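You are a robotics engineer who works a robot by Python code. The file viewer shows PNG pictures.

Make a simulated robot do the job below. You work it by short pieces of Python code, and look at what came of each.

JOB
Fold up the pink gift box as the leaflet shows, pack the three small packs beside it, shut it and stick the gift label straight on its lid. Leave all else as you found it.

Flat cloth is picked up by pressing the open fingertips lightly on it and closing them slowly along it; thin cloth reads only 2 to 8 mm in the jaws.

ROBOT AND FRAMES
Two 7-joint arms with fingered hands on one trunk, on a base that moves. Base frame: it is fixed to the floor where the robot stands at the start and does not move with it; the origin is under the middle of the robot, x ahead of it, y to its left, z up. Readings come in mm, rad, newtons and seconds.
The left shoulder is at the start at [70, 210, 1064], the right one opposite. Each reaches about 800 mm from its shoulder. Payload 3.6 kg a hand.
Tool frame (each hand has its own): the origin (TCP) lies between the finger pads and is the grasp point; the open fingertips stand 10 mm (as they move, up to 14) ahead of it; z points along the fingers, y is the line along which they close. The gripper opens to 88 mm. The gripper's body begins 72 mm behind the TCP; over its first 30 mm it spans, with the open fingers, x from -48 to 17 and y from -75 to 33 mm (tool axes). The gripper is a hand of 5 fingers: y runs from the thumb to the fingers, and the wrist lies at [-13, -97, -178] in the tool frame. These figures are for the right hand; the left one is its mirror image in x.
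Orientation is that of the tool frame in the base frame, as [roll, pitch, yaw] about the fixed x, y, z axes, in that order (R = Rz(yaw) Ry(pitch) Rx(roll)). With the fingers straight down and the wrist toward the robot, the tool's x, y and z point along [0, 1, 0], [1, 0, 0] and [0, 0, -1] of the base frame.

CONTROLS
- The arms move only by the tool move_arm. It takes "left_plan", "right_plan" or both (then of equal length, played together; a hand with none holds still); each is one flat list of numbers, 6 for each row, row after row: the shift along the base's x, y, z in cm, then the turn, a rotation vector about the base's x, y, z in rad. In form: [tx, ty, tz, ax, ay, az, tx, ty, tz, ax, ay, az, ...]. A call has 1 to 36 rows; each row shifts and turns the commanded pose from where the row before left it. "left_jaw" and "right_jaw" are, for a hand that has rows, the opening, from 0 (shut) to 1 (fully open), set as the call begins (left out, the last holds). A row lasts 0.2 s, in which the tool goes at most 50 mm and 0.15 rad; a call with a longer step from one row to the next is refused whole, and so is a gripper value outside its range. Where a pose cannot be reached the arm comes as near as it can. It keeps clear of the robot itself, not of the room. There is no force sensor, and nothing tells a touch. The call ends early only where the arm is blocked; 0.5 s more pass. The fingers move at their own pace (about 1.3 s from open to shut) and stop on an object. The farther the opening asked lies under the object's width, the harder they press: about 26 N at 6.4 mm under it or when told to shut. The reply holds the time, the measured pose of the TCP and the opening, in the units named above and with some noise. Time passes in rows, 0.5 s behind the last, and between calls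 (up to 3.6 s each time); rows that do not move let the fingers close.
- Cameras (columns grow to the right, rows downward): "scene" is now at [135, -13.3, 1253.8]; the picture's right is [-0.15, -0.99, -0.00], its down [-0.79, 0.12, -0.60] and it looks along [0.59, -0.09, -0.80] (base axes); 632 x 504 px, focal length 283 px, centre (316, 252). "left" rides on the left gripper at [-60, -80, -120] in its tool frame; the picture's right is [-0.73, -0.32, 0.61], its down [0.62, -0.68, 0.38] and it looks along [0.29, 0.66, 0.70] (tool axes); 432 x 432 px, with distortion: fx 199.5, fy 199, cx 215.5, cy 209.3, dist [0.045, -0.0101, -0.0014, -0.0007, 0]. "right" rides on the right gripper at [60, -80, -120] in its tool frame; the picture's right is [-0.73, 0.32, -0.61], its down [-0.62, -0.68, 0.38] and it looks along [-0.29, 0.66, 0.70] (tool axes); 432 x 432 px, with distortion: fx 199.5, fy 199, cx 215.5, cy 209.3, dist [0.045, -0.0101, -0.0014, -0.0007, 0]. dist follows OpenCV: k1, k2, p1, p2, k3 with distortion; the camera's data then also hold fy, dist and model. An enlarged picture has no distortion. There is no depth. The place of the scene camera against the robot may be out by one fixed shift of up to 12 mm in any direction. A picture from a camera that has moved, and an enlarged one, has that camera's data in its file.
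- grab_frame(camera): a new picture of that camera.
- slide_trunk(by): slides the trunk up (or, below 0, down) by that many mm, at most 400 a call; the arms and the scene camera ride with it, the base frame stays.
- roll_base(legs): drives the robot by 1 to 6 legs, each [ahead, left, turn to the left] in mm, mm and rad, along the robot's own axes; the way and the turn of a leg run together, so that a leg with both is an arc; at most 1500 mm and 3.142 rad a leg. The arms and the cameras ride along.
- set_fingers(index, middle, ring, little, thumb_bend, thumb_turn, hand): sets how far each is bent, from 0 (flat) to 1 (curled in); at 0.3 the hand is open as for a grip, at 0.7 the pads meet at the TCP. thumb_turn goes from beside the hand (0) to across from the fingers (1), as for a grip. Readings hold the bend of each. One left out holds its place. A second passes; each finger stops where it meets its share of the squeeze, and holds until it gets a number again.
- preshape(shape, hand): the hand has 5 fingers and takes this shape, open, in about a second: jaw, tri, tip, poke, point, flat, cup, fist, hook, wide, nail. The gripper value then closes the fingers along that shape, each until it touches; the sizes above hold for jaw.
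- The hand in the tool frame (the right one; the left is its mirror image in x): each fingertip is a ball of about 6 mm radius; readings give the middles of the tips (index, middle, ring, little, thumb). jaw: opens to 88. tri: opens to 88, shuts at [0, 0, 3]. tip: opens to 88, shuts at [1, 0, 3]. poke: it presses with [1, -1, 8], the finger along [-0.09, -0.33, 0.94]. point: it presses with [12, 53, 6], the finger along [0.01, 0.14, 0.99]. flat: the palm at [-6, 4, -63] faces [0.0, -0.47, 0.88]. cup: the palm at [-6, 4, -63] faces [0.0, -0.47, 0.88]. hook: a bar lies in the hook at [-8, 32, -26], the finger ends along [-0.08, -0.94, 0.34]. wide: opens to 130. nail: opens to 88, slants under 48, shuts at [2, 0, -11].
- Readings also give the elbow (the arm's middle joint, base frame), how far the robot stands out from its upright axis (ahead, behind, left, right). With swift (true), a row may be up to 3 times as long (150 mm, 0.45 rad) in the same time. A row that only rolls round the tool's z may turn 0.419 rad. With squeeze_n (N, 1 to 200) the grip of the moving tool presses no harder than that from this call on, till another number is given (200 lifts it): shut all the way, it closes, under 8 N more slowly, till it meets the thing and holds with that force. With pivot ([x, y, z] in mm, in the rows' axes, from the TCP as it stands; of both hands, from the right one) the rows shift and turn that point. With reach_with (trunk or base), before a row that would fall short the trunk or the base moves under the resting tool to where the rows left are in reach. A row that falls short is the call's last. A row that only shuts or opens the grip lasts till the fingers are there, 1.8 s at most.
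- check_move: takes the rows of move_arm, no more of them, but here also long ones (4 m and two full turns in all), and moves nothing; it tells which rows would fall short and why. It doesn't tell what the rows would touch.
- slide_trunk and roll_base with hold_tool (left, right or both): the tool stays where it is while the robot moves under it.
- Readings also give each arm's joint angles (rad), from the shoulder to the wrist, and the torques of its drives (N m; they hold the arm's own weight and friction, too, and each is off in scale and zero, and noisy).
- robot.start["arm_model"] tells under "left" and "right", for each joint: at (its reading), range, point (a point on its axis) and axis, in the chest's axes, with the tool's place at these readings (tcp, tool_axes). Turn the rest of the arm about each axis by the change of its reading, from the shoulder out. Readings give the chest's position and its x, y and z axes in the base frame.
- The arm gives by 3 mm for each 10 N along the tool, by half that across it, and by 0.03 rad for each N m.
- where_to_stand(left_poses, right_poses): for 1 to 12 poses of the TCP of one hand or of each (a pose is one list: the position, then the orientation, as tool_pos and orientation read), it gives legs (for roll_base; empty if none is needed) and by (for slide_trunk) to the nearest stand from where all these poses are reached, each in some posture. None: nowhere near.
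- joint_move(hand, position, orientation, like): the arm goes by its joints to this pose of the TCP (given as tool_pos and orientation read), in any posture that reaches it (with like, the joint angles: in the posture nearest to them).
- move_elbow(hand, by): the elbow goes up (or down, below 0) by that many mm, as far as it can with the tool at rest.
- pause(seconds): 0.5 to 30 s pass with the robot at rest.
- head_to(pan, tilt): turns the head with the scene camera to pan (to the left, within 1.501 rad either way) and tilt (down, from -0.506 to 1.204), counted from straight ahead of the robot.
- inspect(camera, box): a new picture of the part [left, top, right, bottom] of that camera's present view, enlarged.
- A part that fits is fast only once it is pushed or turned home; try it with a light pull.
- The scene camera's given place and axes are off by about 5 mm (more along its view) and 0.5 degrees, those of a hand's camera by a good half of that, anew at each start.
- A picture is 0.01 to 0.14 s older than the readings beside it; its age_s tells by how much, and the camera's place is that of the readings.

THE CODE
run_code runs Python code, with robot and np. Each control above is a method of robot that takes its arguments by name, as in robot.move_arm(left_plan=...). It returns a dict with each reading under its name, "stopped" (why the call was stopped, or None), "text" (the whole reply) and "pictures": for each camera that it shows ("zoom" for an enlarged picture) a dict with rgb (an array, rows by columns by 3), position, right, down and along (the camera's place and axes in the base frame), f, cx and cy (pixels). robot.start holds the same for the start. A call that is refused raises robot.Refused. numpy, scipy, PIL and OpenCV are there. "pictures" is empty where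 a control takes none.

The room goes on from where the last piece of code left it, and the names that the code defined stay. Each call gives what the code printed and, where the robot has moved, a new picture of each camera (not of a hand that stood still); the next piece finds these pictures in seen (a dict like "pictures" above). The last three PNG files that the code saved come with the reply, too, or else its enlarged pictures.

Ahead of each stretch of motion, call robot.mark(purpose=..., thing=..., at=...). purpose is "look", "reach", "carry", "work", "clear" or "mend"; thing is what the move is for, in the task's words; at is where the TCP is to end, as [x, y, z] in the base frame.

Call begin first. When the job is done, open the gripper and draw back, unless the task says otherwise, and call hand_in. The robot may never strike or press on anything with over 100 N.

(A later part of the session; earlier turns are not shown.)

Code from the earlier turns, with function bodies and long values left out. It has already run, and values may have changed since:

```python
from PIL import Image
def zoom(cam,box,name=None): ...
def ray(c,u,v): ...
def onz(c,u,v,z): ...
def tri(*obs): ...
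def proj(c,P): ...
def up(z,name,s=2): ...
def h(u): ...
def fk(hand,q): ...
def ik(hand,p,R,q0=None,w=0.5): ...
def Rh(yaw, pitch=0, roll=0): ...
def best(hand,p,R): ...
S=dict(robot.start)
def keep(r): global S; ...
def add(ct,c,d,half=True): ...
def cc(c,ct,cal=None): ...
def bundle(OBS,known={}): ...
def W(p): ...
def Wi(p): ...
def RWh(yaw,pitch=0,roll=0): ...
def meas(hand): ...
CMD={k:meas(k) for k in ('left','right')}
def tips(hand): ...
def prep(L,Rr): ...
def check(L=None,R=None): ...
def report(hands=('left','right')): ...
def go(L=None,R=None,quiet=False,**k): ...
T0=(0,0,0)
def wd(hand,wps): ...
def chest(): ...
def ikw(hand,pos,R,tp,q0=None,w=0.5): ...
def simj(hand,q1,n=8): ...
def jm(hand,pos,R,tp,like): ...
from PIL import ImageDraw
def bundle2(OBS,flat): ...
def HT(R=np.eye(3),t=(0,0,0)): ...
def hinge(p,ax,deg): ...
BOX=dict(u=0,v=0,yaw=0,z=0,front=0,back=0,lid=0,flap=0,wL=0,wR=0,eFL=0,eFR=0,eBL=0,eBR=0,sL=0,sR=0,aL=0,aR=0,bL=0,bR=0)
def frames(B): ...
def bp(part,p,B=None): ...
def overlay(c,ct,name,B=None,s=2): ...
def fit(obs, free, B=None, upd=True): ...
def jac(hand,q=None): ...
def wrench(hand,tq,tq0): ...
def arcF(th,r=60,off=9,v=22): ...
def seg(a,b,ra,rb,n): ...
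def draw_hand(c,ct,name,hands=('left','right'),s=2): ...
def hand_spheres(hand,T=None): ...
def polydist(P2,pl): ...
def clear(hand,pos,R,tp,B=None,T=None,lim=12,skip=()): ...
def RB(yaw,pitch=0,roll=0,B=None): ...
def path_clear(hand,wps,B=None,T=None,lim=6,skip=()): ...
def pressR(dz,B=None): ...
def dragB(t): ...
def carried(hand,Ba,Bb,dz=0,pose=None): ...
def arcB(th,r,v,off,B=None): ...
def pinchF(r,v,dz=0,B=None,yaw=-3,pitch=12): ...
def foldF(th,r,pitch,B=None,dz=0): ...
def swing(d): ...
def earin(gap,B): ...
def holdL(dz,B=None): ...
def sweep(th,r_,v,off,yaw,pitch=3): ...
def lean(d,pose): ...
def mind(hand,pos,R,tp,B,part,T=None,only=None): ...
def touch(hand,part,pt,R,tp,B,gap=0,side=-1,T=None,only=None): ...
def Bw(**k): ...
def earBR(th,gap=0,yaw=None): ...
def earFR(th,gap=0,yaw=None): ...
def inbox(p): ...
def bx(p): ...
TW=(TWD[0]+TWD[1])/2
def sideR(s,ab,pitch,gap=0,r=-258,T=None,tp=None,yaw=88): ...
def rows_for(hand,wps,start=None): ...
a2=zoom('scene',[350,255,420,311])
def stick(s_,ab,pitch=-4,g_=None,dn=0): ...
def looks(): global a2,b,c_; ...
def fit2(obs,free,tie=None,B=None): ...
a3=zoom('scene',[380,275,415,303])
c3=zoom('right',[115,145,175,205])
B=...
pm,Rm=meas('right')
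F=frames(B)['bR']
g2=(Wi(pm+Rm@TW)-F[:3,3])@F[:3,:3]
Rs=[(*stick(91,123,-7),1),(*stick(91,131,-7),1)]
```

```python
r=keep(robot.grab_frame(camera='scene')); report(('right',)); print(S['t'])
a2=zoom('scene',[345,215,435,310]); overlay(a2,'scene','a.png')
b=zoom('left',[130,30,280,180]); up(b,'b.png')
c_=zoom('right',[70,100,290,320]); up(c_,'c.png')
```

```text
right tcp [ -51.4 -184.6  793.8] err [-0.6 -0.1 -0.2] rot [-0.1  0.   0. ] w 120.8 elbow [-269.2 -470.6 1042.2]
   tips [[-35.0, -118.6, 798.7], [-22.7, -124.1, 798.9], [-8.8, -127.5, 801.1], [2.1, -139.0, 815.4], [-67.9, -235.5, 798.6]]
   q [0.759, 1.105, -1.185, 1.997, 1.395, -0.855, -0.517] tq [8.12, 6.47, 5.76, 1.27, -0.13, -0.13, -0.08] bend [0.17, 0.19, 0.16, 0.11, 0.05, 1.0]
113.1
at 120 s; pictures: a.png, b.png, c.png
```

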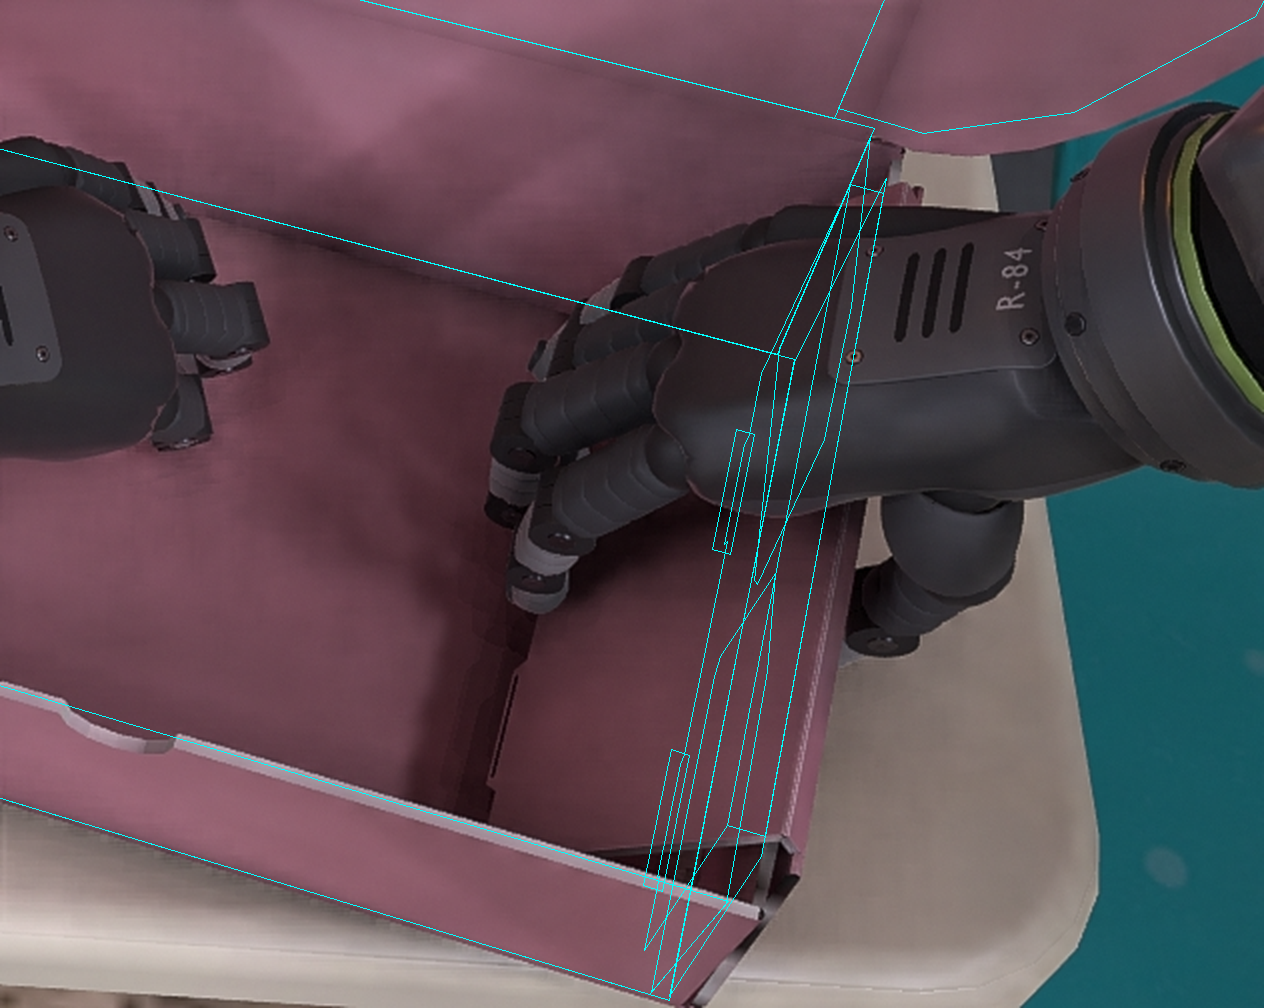

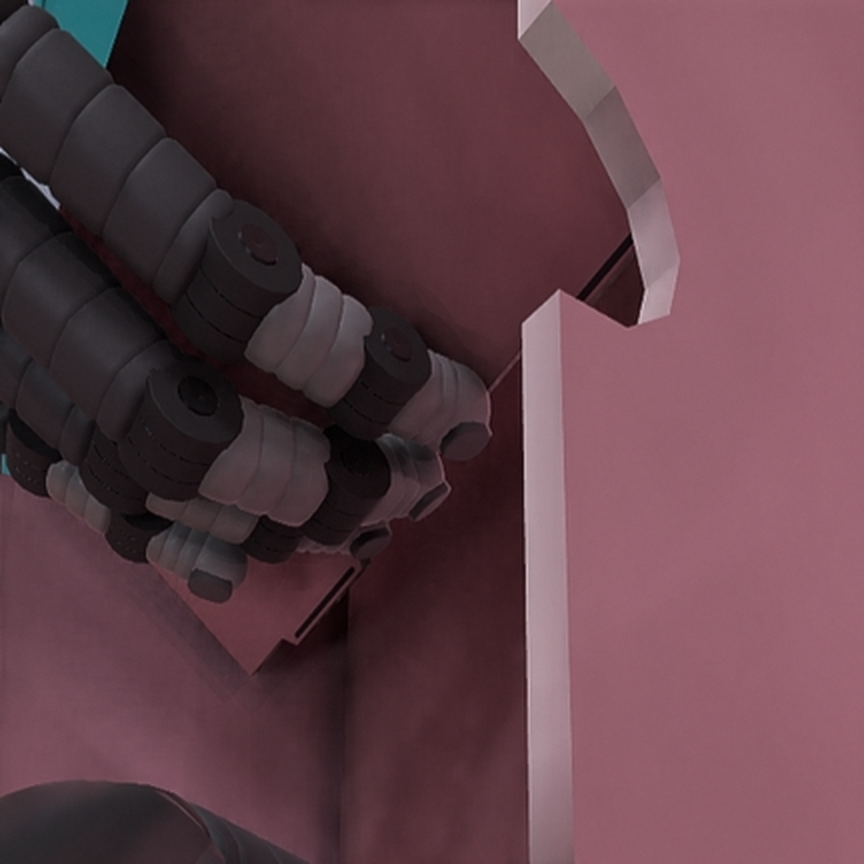

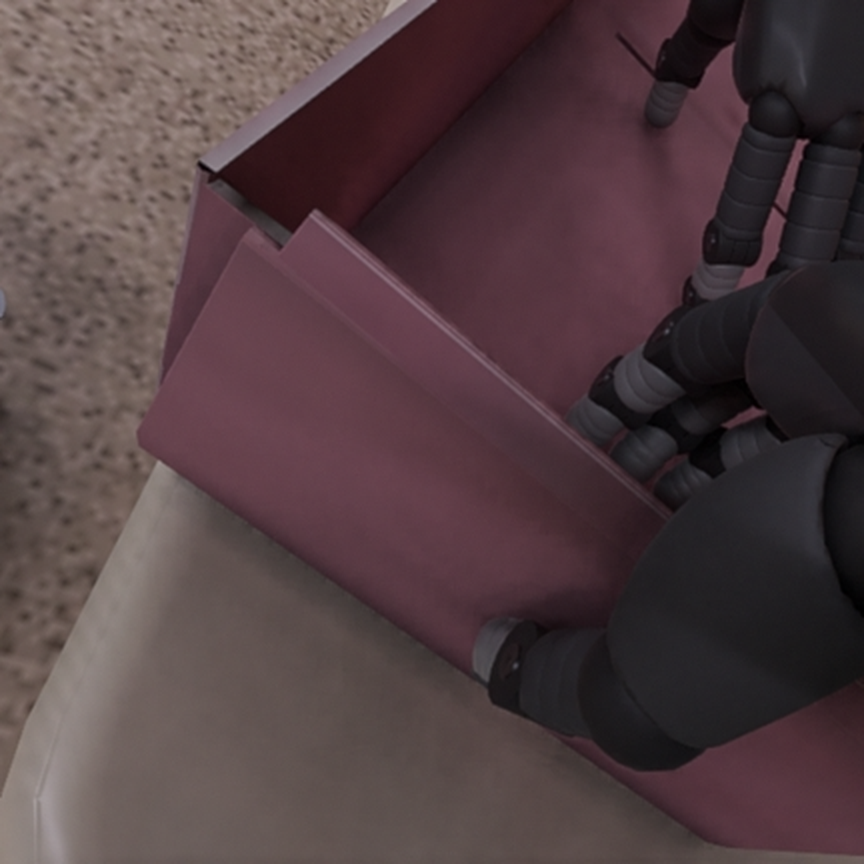

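```python
r=keep(robot.pause(seconds=0.5)); report(); print(S['right_fingertips'],S['t'])
a=zoom('scene',[220,110,480,350])
a2=zoom('scene',[345,215,435,310]); up(a2,'a.png'); up(a,'b.png')
```

```text
left tcp [  1.1 -26.6 772.2] err [-1.4 -3.3  6.4] rot [ 0.2 -0.2 -0. ] w 75.1 elbow [ -93.8  284.7 1126.5]
   tips [[9.1, -70.2, 767.8], [22.9, -72.5, 773.4], [34.9, -69.6, 780.0], [40.2, -65.2, 801.1], [-11.0, 16.9, 769.5]]
   q [1.552, 0.311, -2.264, 1.826, 0.309, -0.529, 0.977] tq [8.24, 3.05, -2.76, -1.36, 0.65, -0.89, -0.13] bend [0.35, 0.3, 0.3, 0.31, 0.38, 0.97]
right tcp [ -50.8 -181.   794.2] err [0.1 3.6 0.2] rot [ 0.6 -0.2 -0.2] w 42.6 elbow [-273.3 -470.  1040.7]
   tips [[-42.4, -142.2, 789.9], [-28.6, -146.6, 790.2], [-16.2, -149.9, 792.0], [-0.7, -145.3, 810.6], [-56.7, -195.8, 792.5]]
   q [0.756, 1.105, -1.183, 1.997, 1.4, -0.843, -0.524] tq [7.16, 10.76, 4.9, -0.25, -0.6, -1.45, -0.13] bend [0.4, 0.39, 0.39, 0.31, 0.6, 1.0]
[[4.1, 39.6, 2.7], [-10.3, 39.7, 2.4], [-23.1, 40.4, 0.6], [-36.5, 48.8, -18.4], [1.0, -15.9, 2.3]] 122.3
at 123 s; pictures: scene, right, a.png, b.png
```

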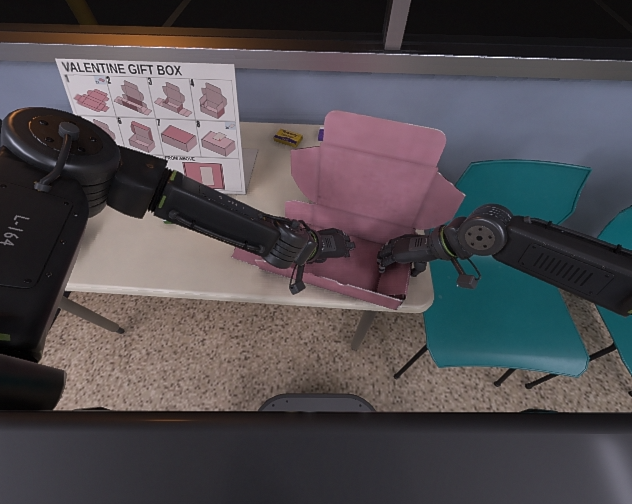

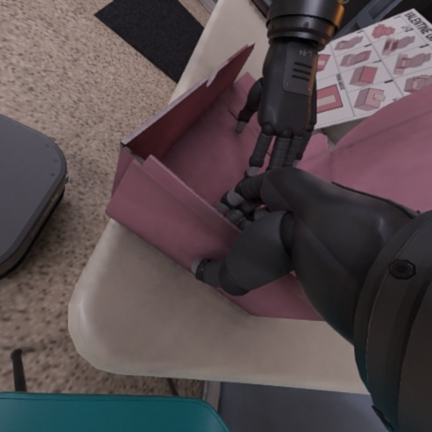

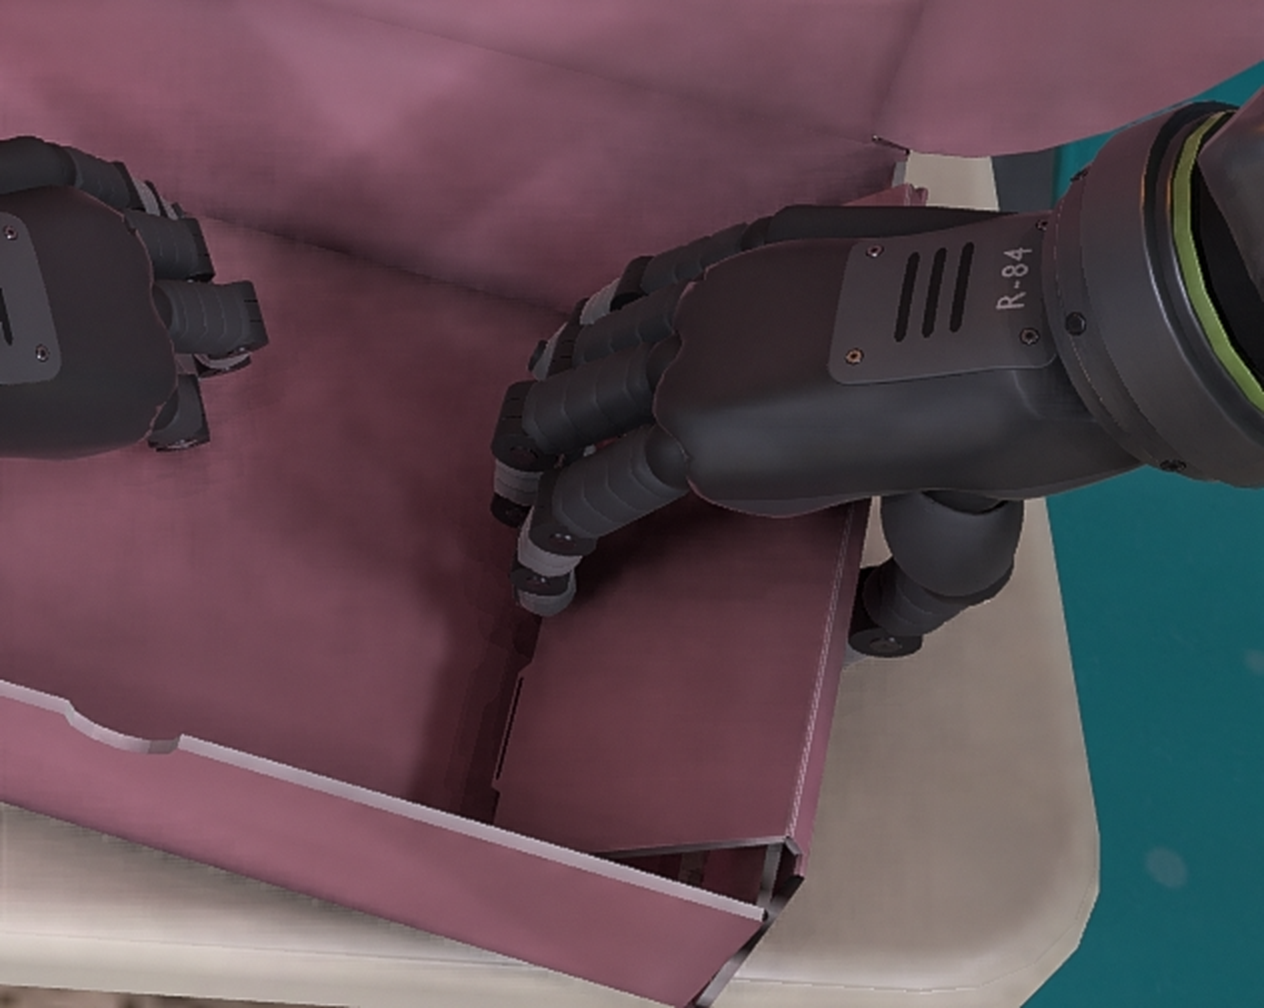

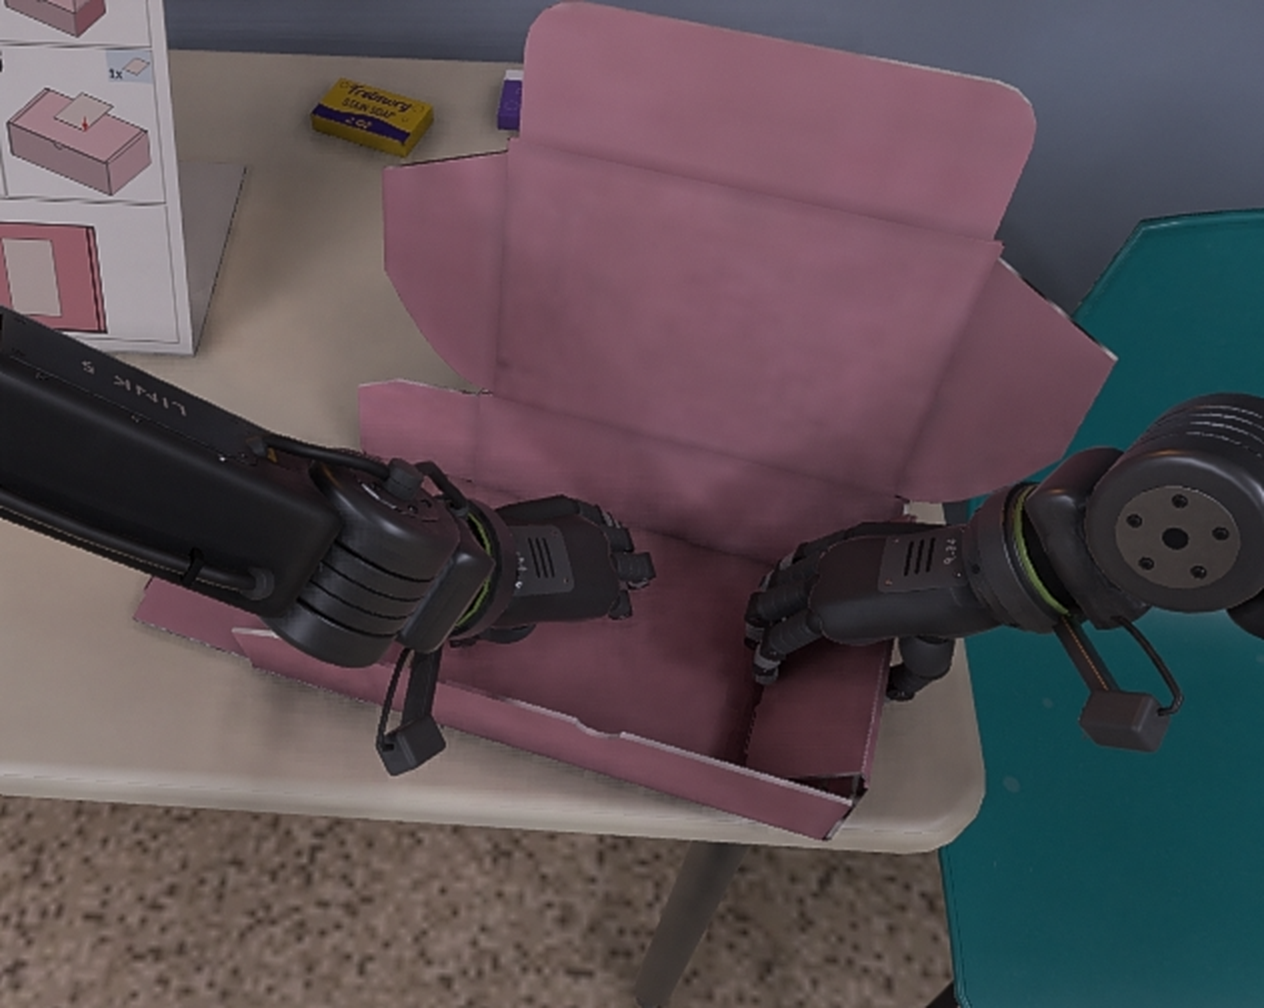

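```python
BOX.update(aR=55,bR=85)
B=fit2([(a,'scene','bL',(-73,274),(134,618)),(a,'scene','eBL',(134,194.5),(360,386)),(a,'scene','lid',(155,113),(492,392)),(a2,'scene','lid',(155,-113),(874,138)),(a2,'scene','front',(-152,-120.5,-1.5),(762,914)),(a,'scene','front',(-81,-121,-3),(828,839)),(a,'scene','eFL',(-134,194.5,-1.5),(234,632)),
 (a2,'scene','bR',(-76,-204,-3),(790,838)),(a2,'scene','sR',(-80,-197,-3),(803,876)),(a2,'scene','bR',(-55,-277,-3),(493,785)),(a2,'scene','bR',(-28,-277,-3),(521,672))],['u','v','yaw','front','back','sR','bR'])
BOX.update(B); overlay(a2,'scene','a.png')
F=frames(BOX)['bR']
for t in tips('right'): print(inbox(t),(t-F[:3,3])@F[:3,:3])
pm,Rm=meas('right'); print(clear('right',Wi(pm),Rm,T0,lim=8))
c3=zoom('right',[115,125,185,195]); up(c3,'b.png')
a3=zoom('scene',[392,222,422,246]); up(a3,'c.png')
```

```text
{'u': -9.2, 'v': -79.0, 'yaw': -18.1, 'front': 84.0, 'back': 83.1, 'sR': 89.3, 'bR': 87.5} res mm [ 0.8  0.3  0.   0.5  0.4  0.7  0.  -0.7  1.   0.1 -3.9  3.4  0.3  0.1 -3.1 -2.6  3.7 -0.3  0.5 -0.6  0.3 -0.6]
[-11.9 -70.3  26.9] [ -11.9 -273.6   -8.1]
[  2.5 -70.2  27.2] [   2.5 -273.4   -8.4]
[ 15.3 -69.5  29. ] [  15.3 -272.5  -10.1]
[ 28.7 -60.4  47.6] [  28.7 -263.4  -28.8]
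[  -8.9 -125.8   29.5] [  -8.9 -237.2   33.8]
{'eFR:thumb': -2.6, 'sR:thumb': -8.2, 'aR:thumb': -6.1, 'bR:f1': -0.4, 'bR:f2': 1.3, 'bR:f0': -0.7, 'bR:thumb': -0.9}
at 126 s; pictures: a.png, b.png, c.png
```

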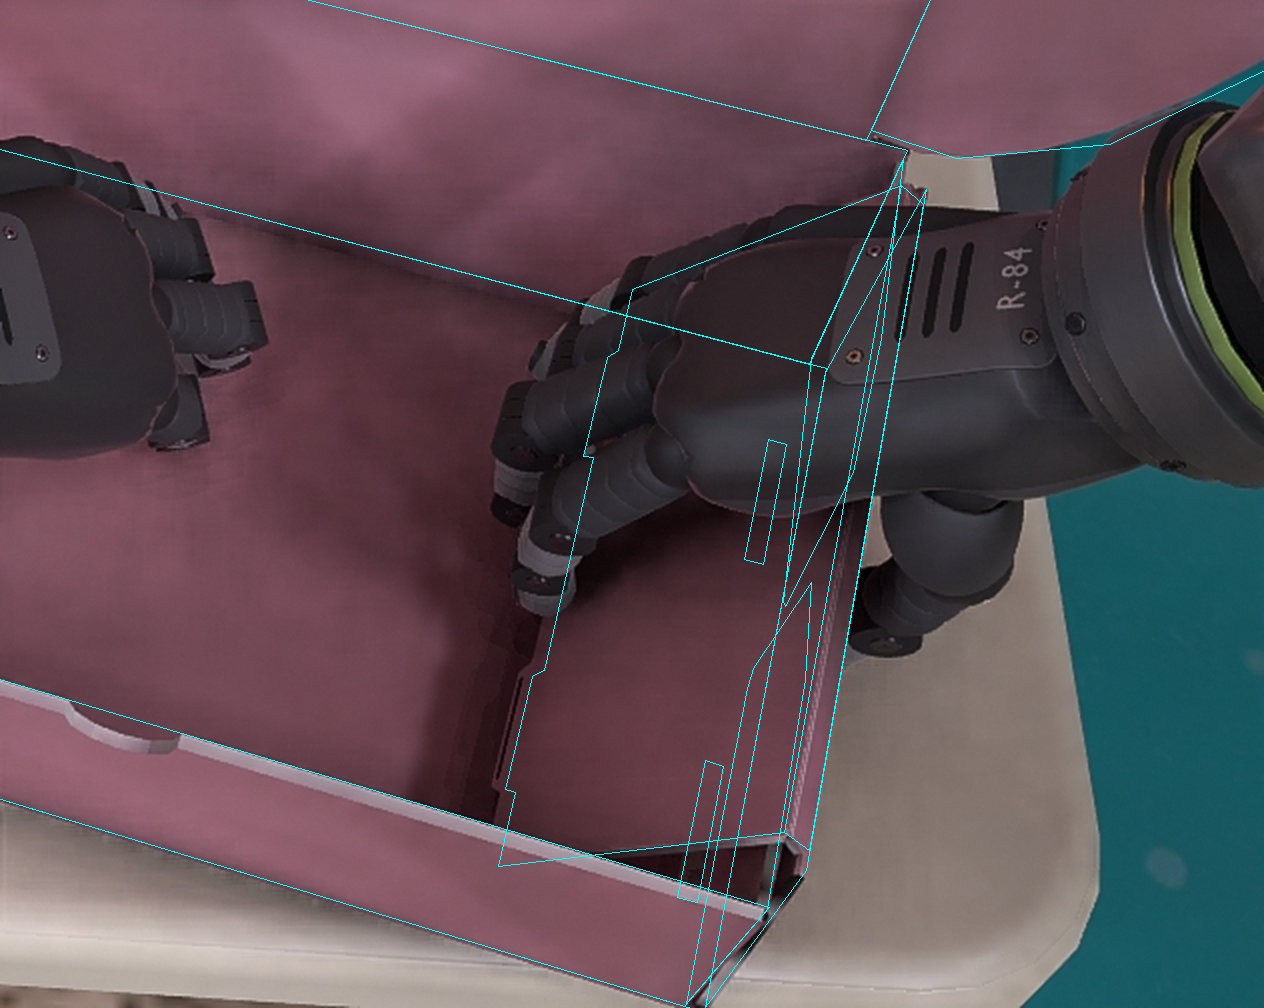

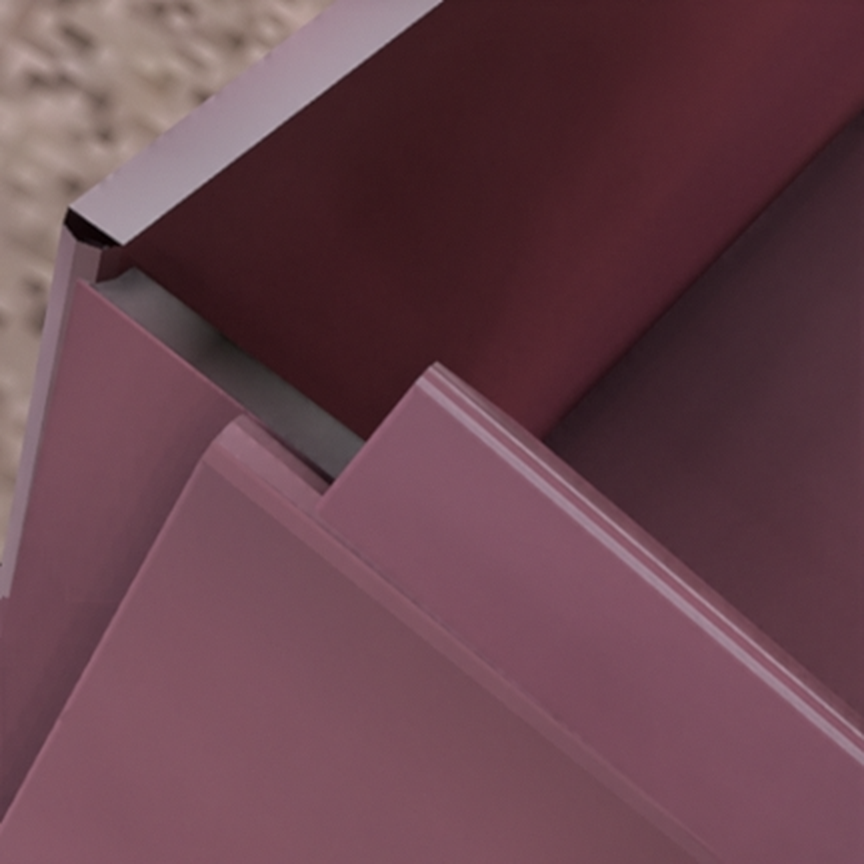

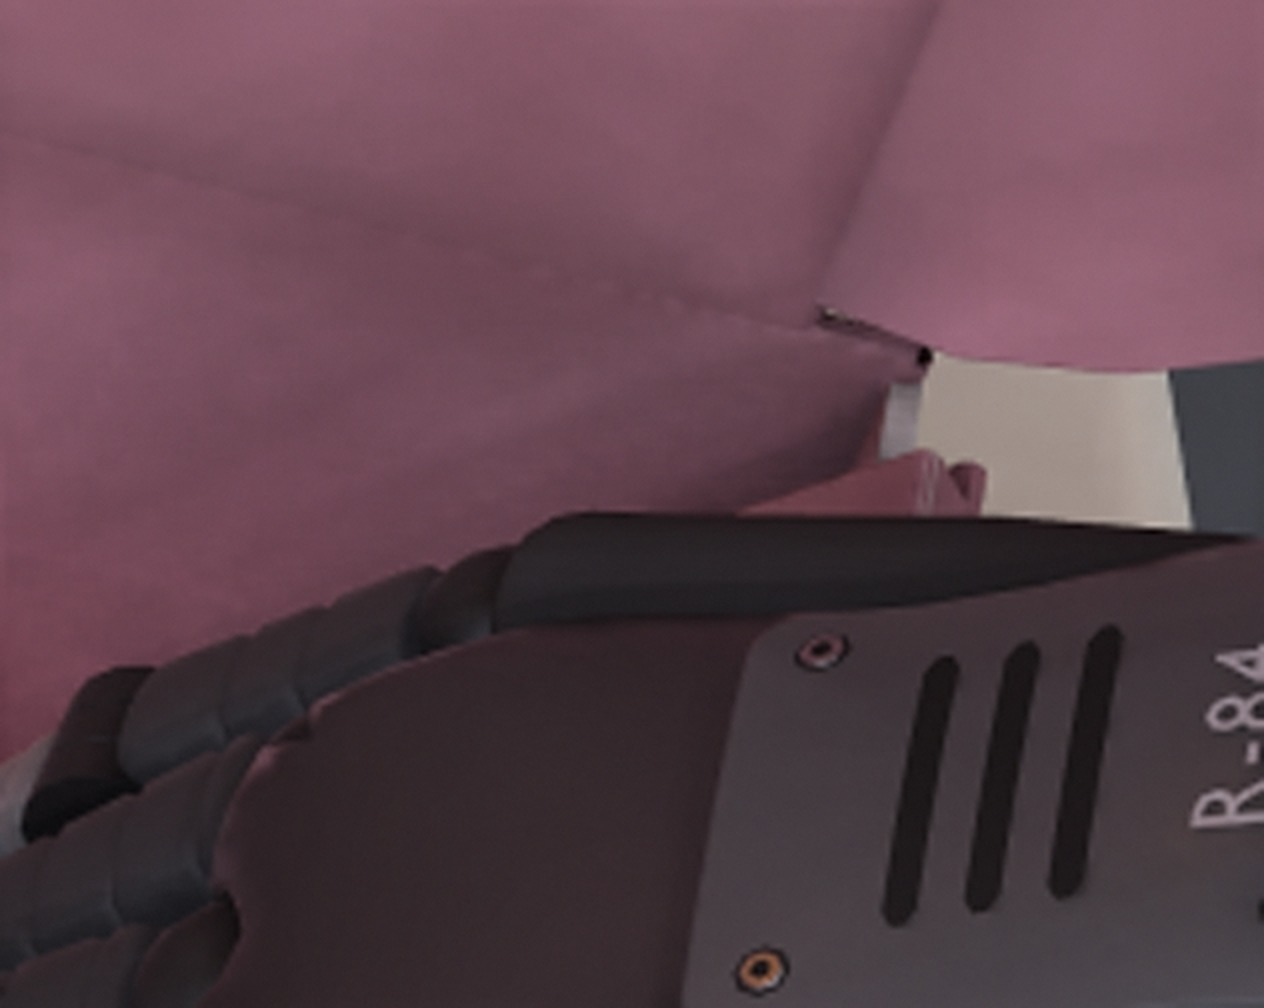

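```python
def on_u(c,ct,uv,u0):
    p,d=ray(cc(c,ct),h(uv[0]),h(uv[1])); a_=inbox(Wi(p)); e=inbox(Wi(p+d))-a_
    return a_+e*(u0-a_[0])/e[0]
for n,uv,u0 in (('rim a end',(320,515),-76),('rim b end',(420,378),-76),('b apex',(436,362),-76),('wall top',(205,458),-80),('wall top in',(240,413),-80),('wall lower',(0,830),-80),('front wall corner',(70,207),-91),('ear hinge top out',(82,282),-89),('ear top in',(133,267),-88)):
    print(n,on_u(c3,'right',uv,u0))
print(wrench('right',S['right_joint torques'],[8.12, 6.47, 5.76, 1.27, -0.13, -0.13, -0.08]).round(2).tolist())
b=zoom('left',[170,70,250,150]); up(b,'b.png')
```

```text
rim a end [ -76.  -126.3   78.8]
rim b end [ -76.  -124.4   85.9]
b apex [ -76.  -123.5   86. ]
wall top [ -80.  -127.3   78.5]
wall top in [ -80.  -126.2   80.3]
wall lower [ -80.  -126.9   46.8]
front wall corner [ -91.  -117.2   71.8]
ear hinge top out [ -89.  -118.7   70.6]
ear top in [ -88.  -117.4   71.8]
[4.01, 8.57, -0.93, -0.13, 0.17, 0.09]
at 128 s; pictures: b.png
```

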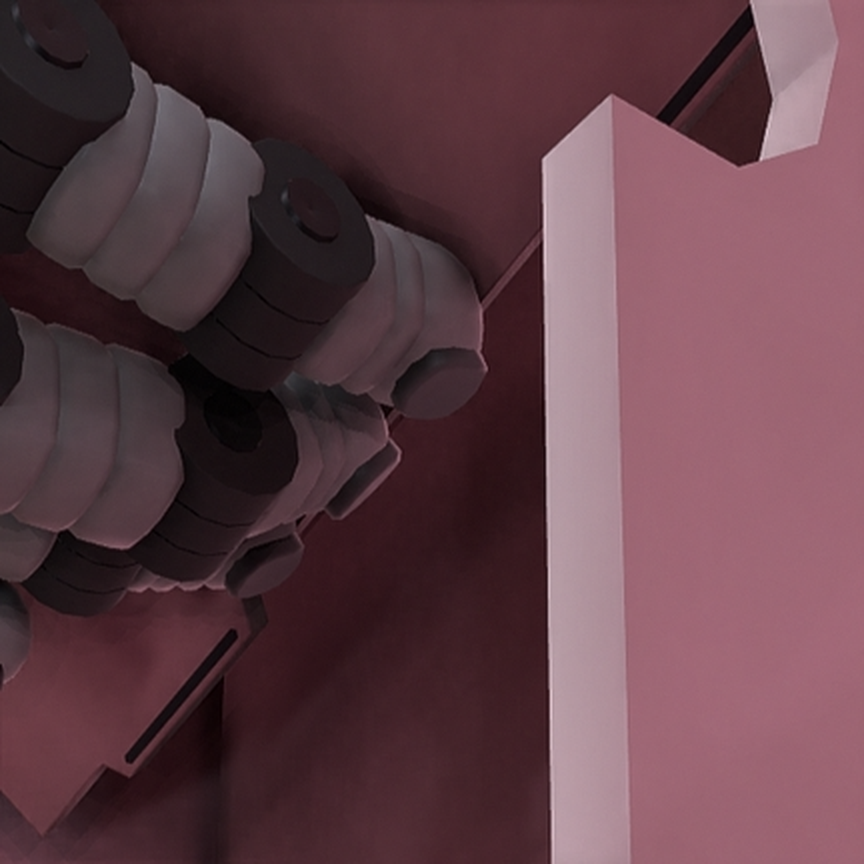

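```python
a2=zoom('scene',[365,225,435,290])
im=Image.fromarray(a2['rgb']).resize((1264,1008),Image.LANCZOS); d=ImageDraw.Draw(im); c2=cc(a2,'scene')
for t in tips('right'):
    x,y=(proj(c2,W(t))[0]+.5)*2; r_=6.3*c2['f']*2/((W(t)-c2['position'])@c2['along']); d.ellipse([x-r_,y-r_,x+r_,y+r_],outline=(255,255,0))
im.save('a.png')
c_=zoom('right',[160,170,300,310]); overlay(c_,'right','b.png')
print(S['robot x, y, heading'],S['chest position'],S['chest axes'],a2['position'])
```

```text
[136.6, -531.5, 0.207] [137.0, -531.9, 1151.3] [[0.9792, 0.203, -0.0013], [-0.203, 0.9792, 0.0], [0.0012, 0.0003, 1.0]] [ 261.9 -505.2 1334.5]
at 131 s; pictures: a.png, b.png
```

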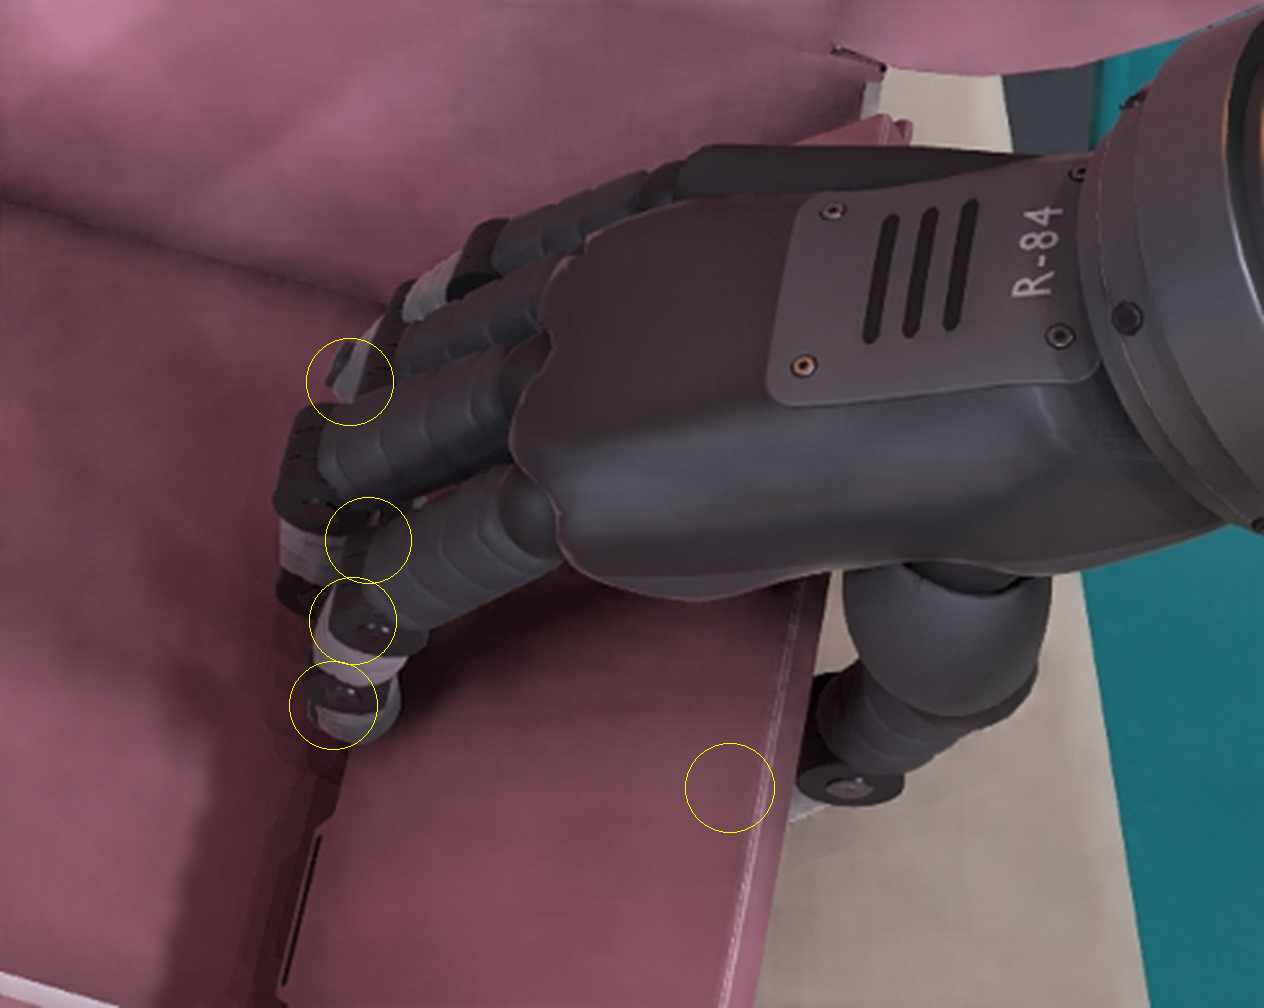

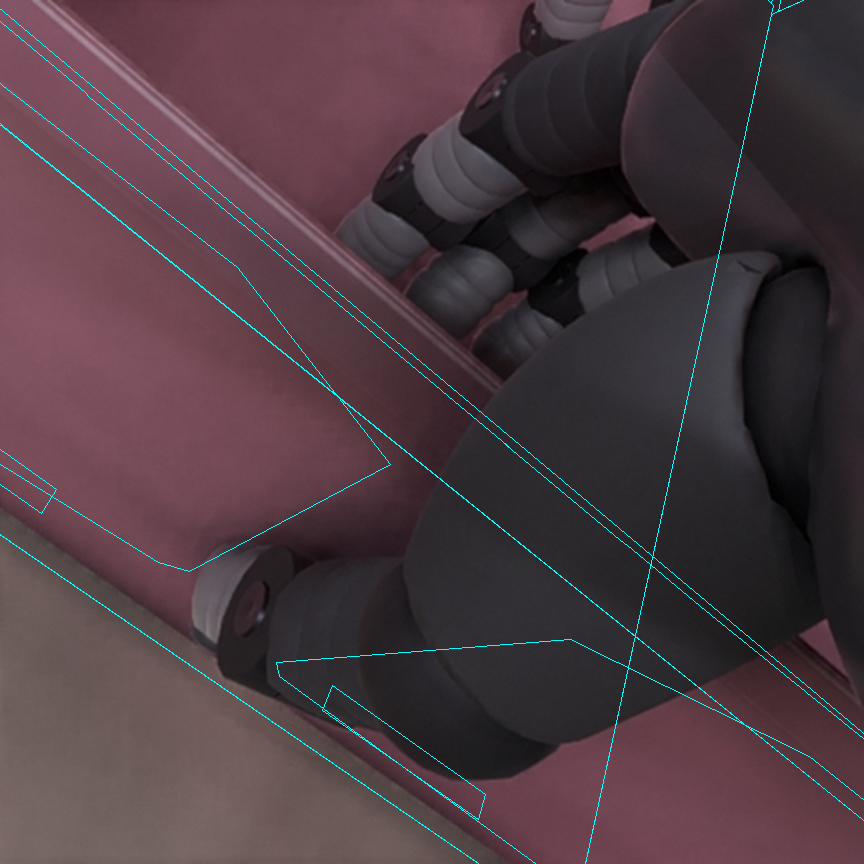

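```python
BOX['v']+=4
robot.mark(purpose='mend',thing='right side wall of the gift box: fingertips higher on the inner panel',at=W(bx((-7,-127,45))).tolist())
pc,Rc=CMD['right']
go(None,[(Wi(pc),Rc,T0,2),(bx((-7,-122,41)),RB(90,-3),T0,2),(bx((-7,-127,45)),RB(90,-3),T0,2)],right_jaw=0.6)
print(S['right_fingertips'],[inbox(t) for t in tips('right')])
def Bs(): 
    B=dict(BOX);B['v']-=4;return B
def looks():
    global a2,b,c_
    a2=zoom('scene',[345,215,435,310]); overlay(a2,'scene','a.png',Bs())
    b=zoom('left',[130,30,280,180]); up(b,'b.png')
    c_=zoom('right',[70,100,290,320]); up(c_,'c.png')
looks()
```

```text
right tcp [ -55.6 -194.   807.9] err [-0.3 -0.4 -0.1] rot [ 0.2 -0.  -0. ] w 78.7 elbow [-278.5 -477.5 1050.9]
   tips [[-45.6, -147.5, 803.2], [-31.6, -150.5, 802.8], [-19.4, -158.3, 805.4], [-6.4, -161.9, 819.8], [-69.7, -237.3, 808.2]]
   q [0.766, 1.15, -1.166, 2.032, 1.429, -0.869, -0.527] tq [7.2, 6.85, 5.9, 1.62, 0.11, 0.11, -0.15] bend [0.33, 0.31, 0.35, 0.35, 0.36, 0.98]
[[4.9, 47.4, 2.4], [-9.3, 48.9, 2.7], [-23.3, 45.2, 0.3], [-36.8, 45.1, -14.2], [-0.1, -45.5, 2.0]] [array([-12.1, -80.2,  40.2]), array([  2.1, -78.7,  39.8]), array([ 16.1, -82.3,  42.4]), array([ 29.6, -81.7,  56.8]), array([  -7.1, -173. ,   45.2])]
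at 139 s; pictures: scene, right, a.png, b.png, c.png
```

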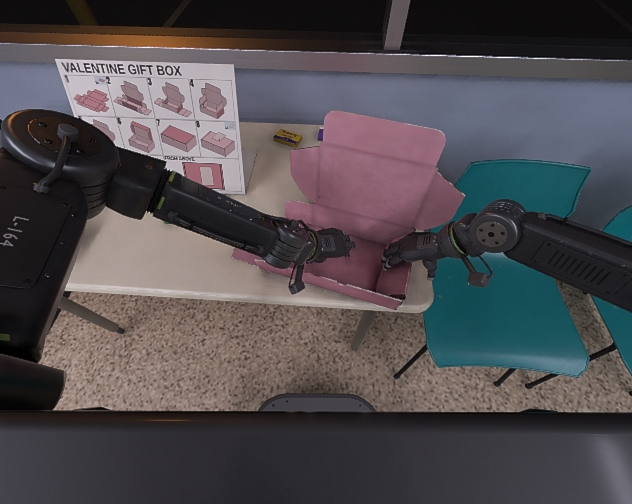

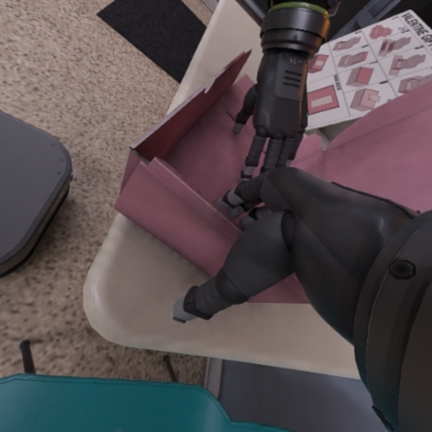

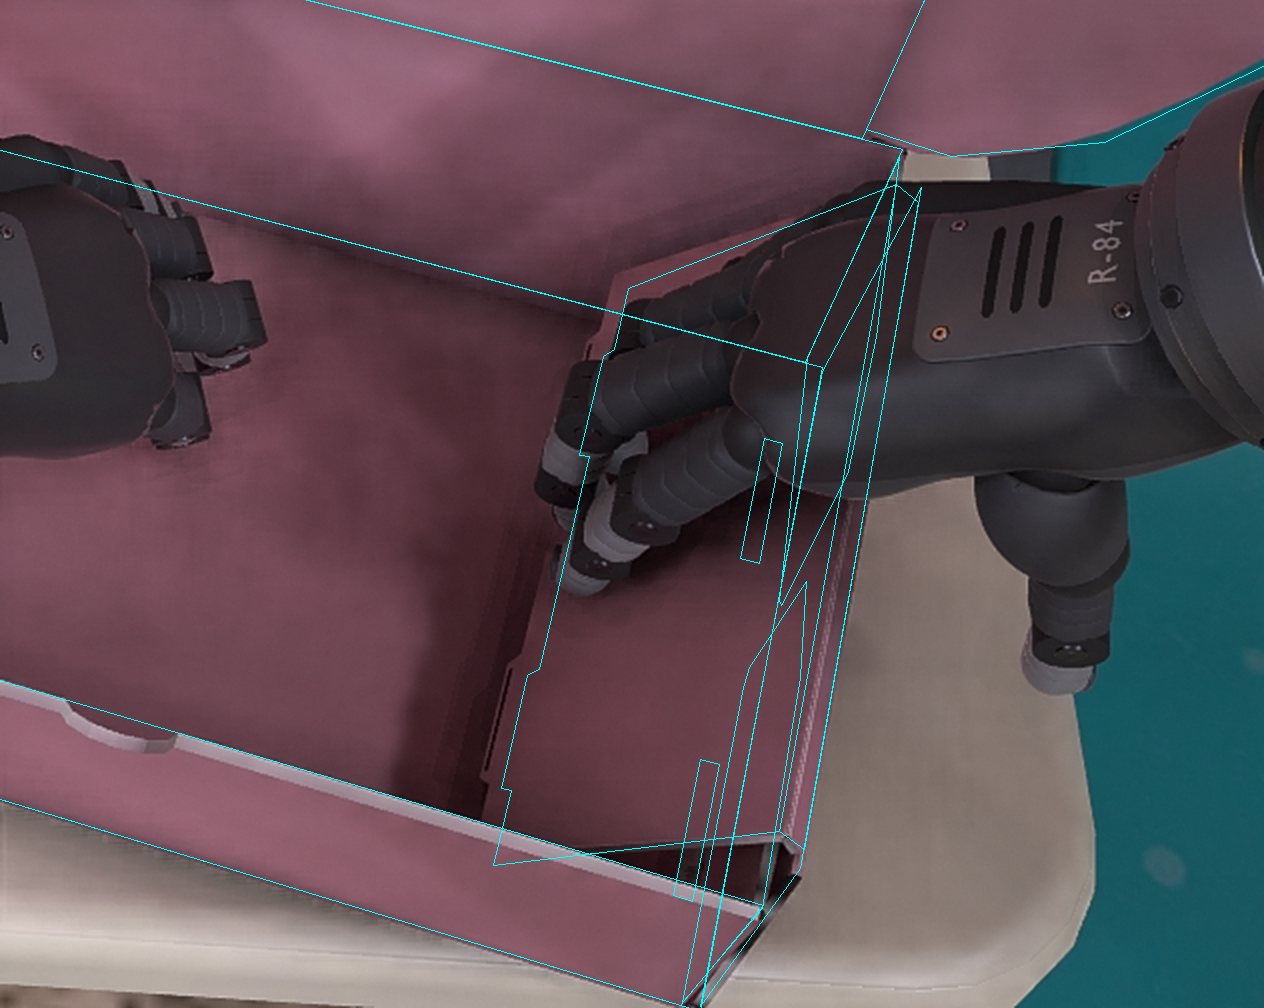

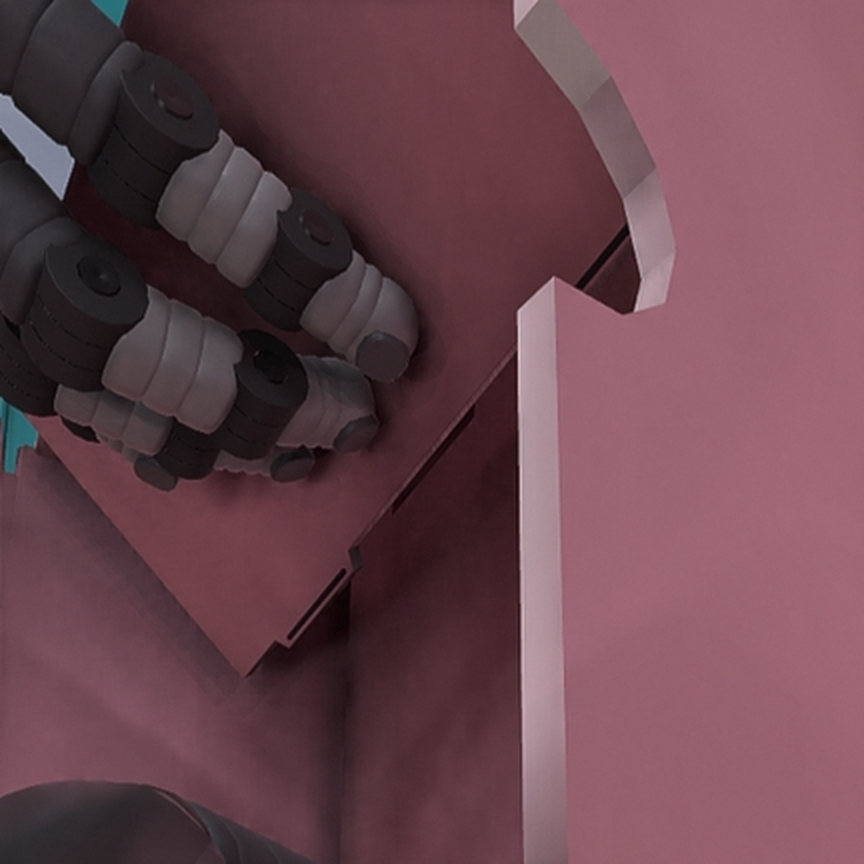

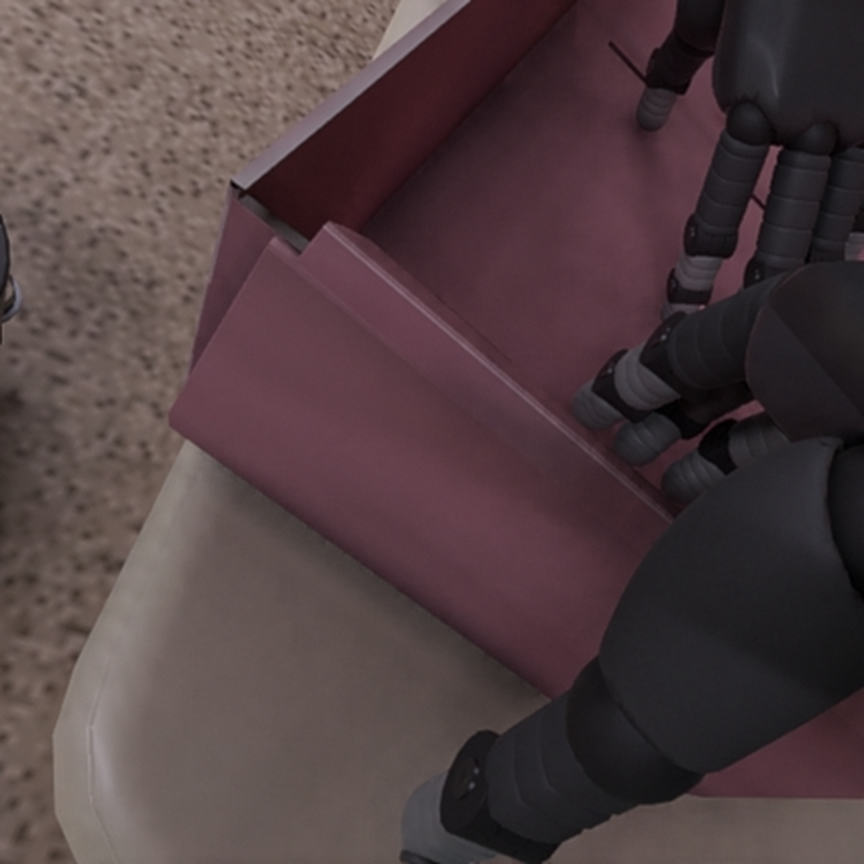

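```python
robot.mark(purpose='work',thing='roll over the right side wall and lock its tabs',at=W(bx((-7,-138,37))).tolist())
go(None,[(bx((-7,-132,40.5)),RB(90,-3),T0,1),(bx((-7,-138,37)),RB(90,-3),T0,1)])
print(S['right_fingertips'],[inbox(t) for t in tips('right')])
looks()
```

```text
right tcp [ -58.8 -201.7  801. ] err [-0.1  2.4  1. ] rot [ 0.4 -0.3  0. ] w 82.7 elbow [-285.7 -480.8 1052.3]
   tips [[-48.3, -152.6, 796.4], [-34.2, -156.1, 796.0], [-22.0, -163.3, 798.2], [-9.7, -169.7, 813.3], [-72.9, -245.0, 801.0]]
   q [0.744, 1.175, -1.166, 2.021, 1.456, -0.838, -0.576] tq [4.92, 8.88, 3.85, -0.25, -0.4, -0.99, -0.15] bend [0.3, 0.3, 0.33, 0.35, 0.36, 0.98]
[[5.3, 50.1, 2.4], [-9.2, 51.1, 2.8], [-23.1, 48.0, 0.7], [-36.8, 45.1, -14.2], [-0.1, -45.5, 2.0]] [array([-13.1, -85.8,  33.4]), array([  1.4, -84.8,  33. ]), array([ 15.3, -87.9,  35.2]), array([ 28.9, -90.1,  50.3]), array([  -7.7, -181.3,   38. ])]
at 143 s; pictures: scene, right, a.png, b.png, c.png
```

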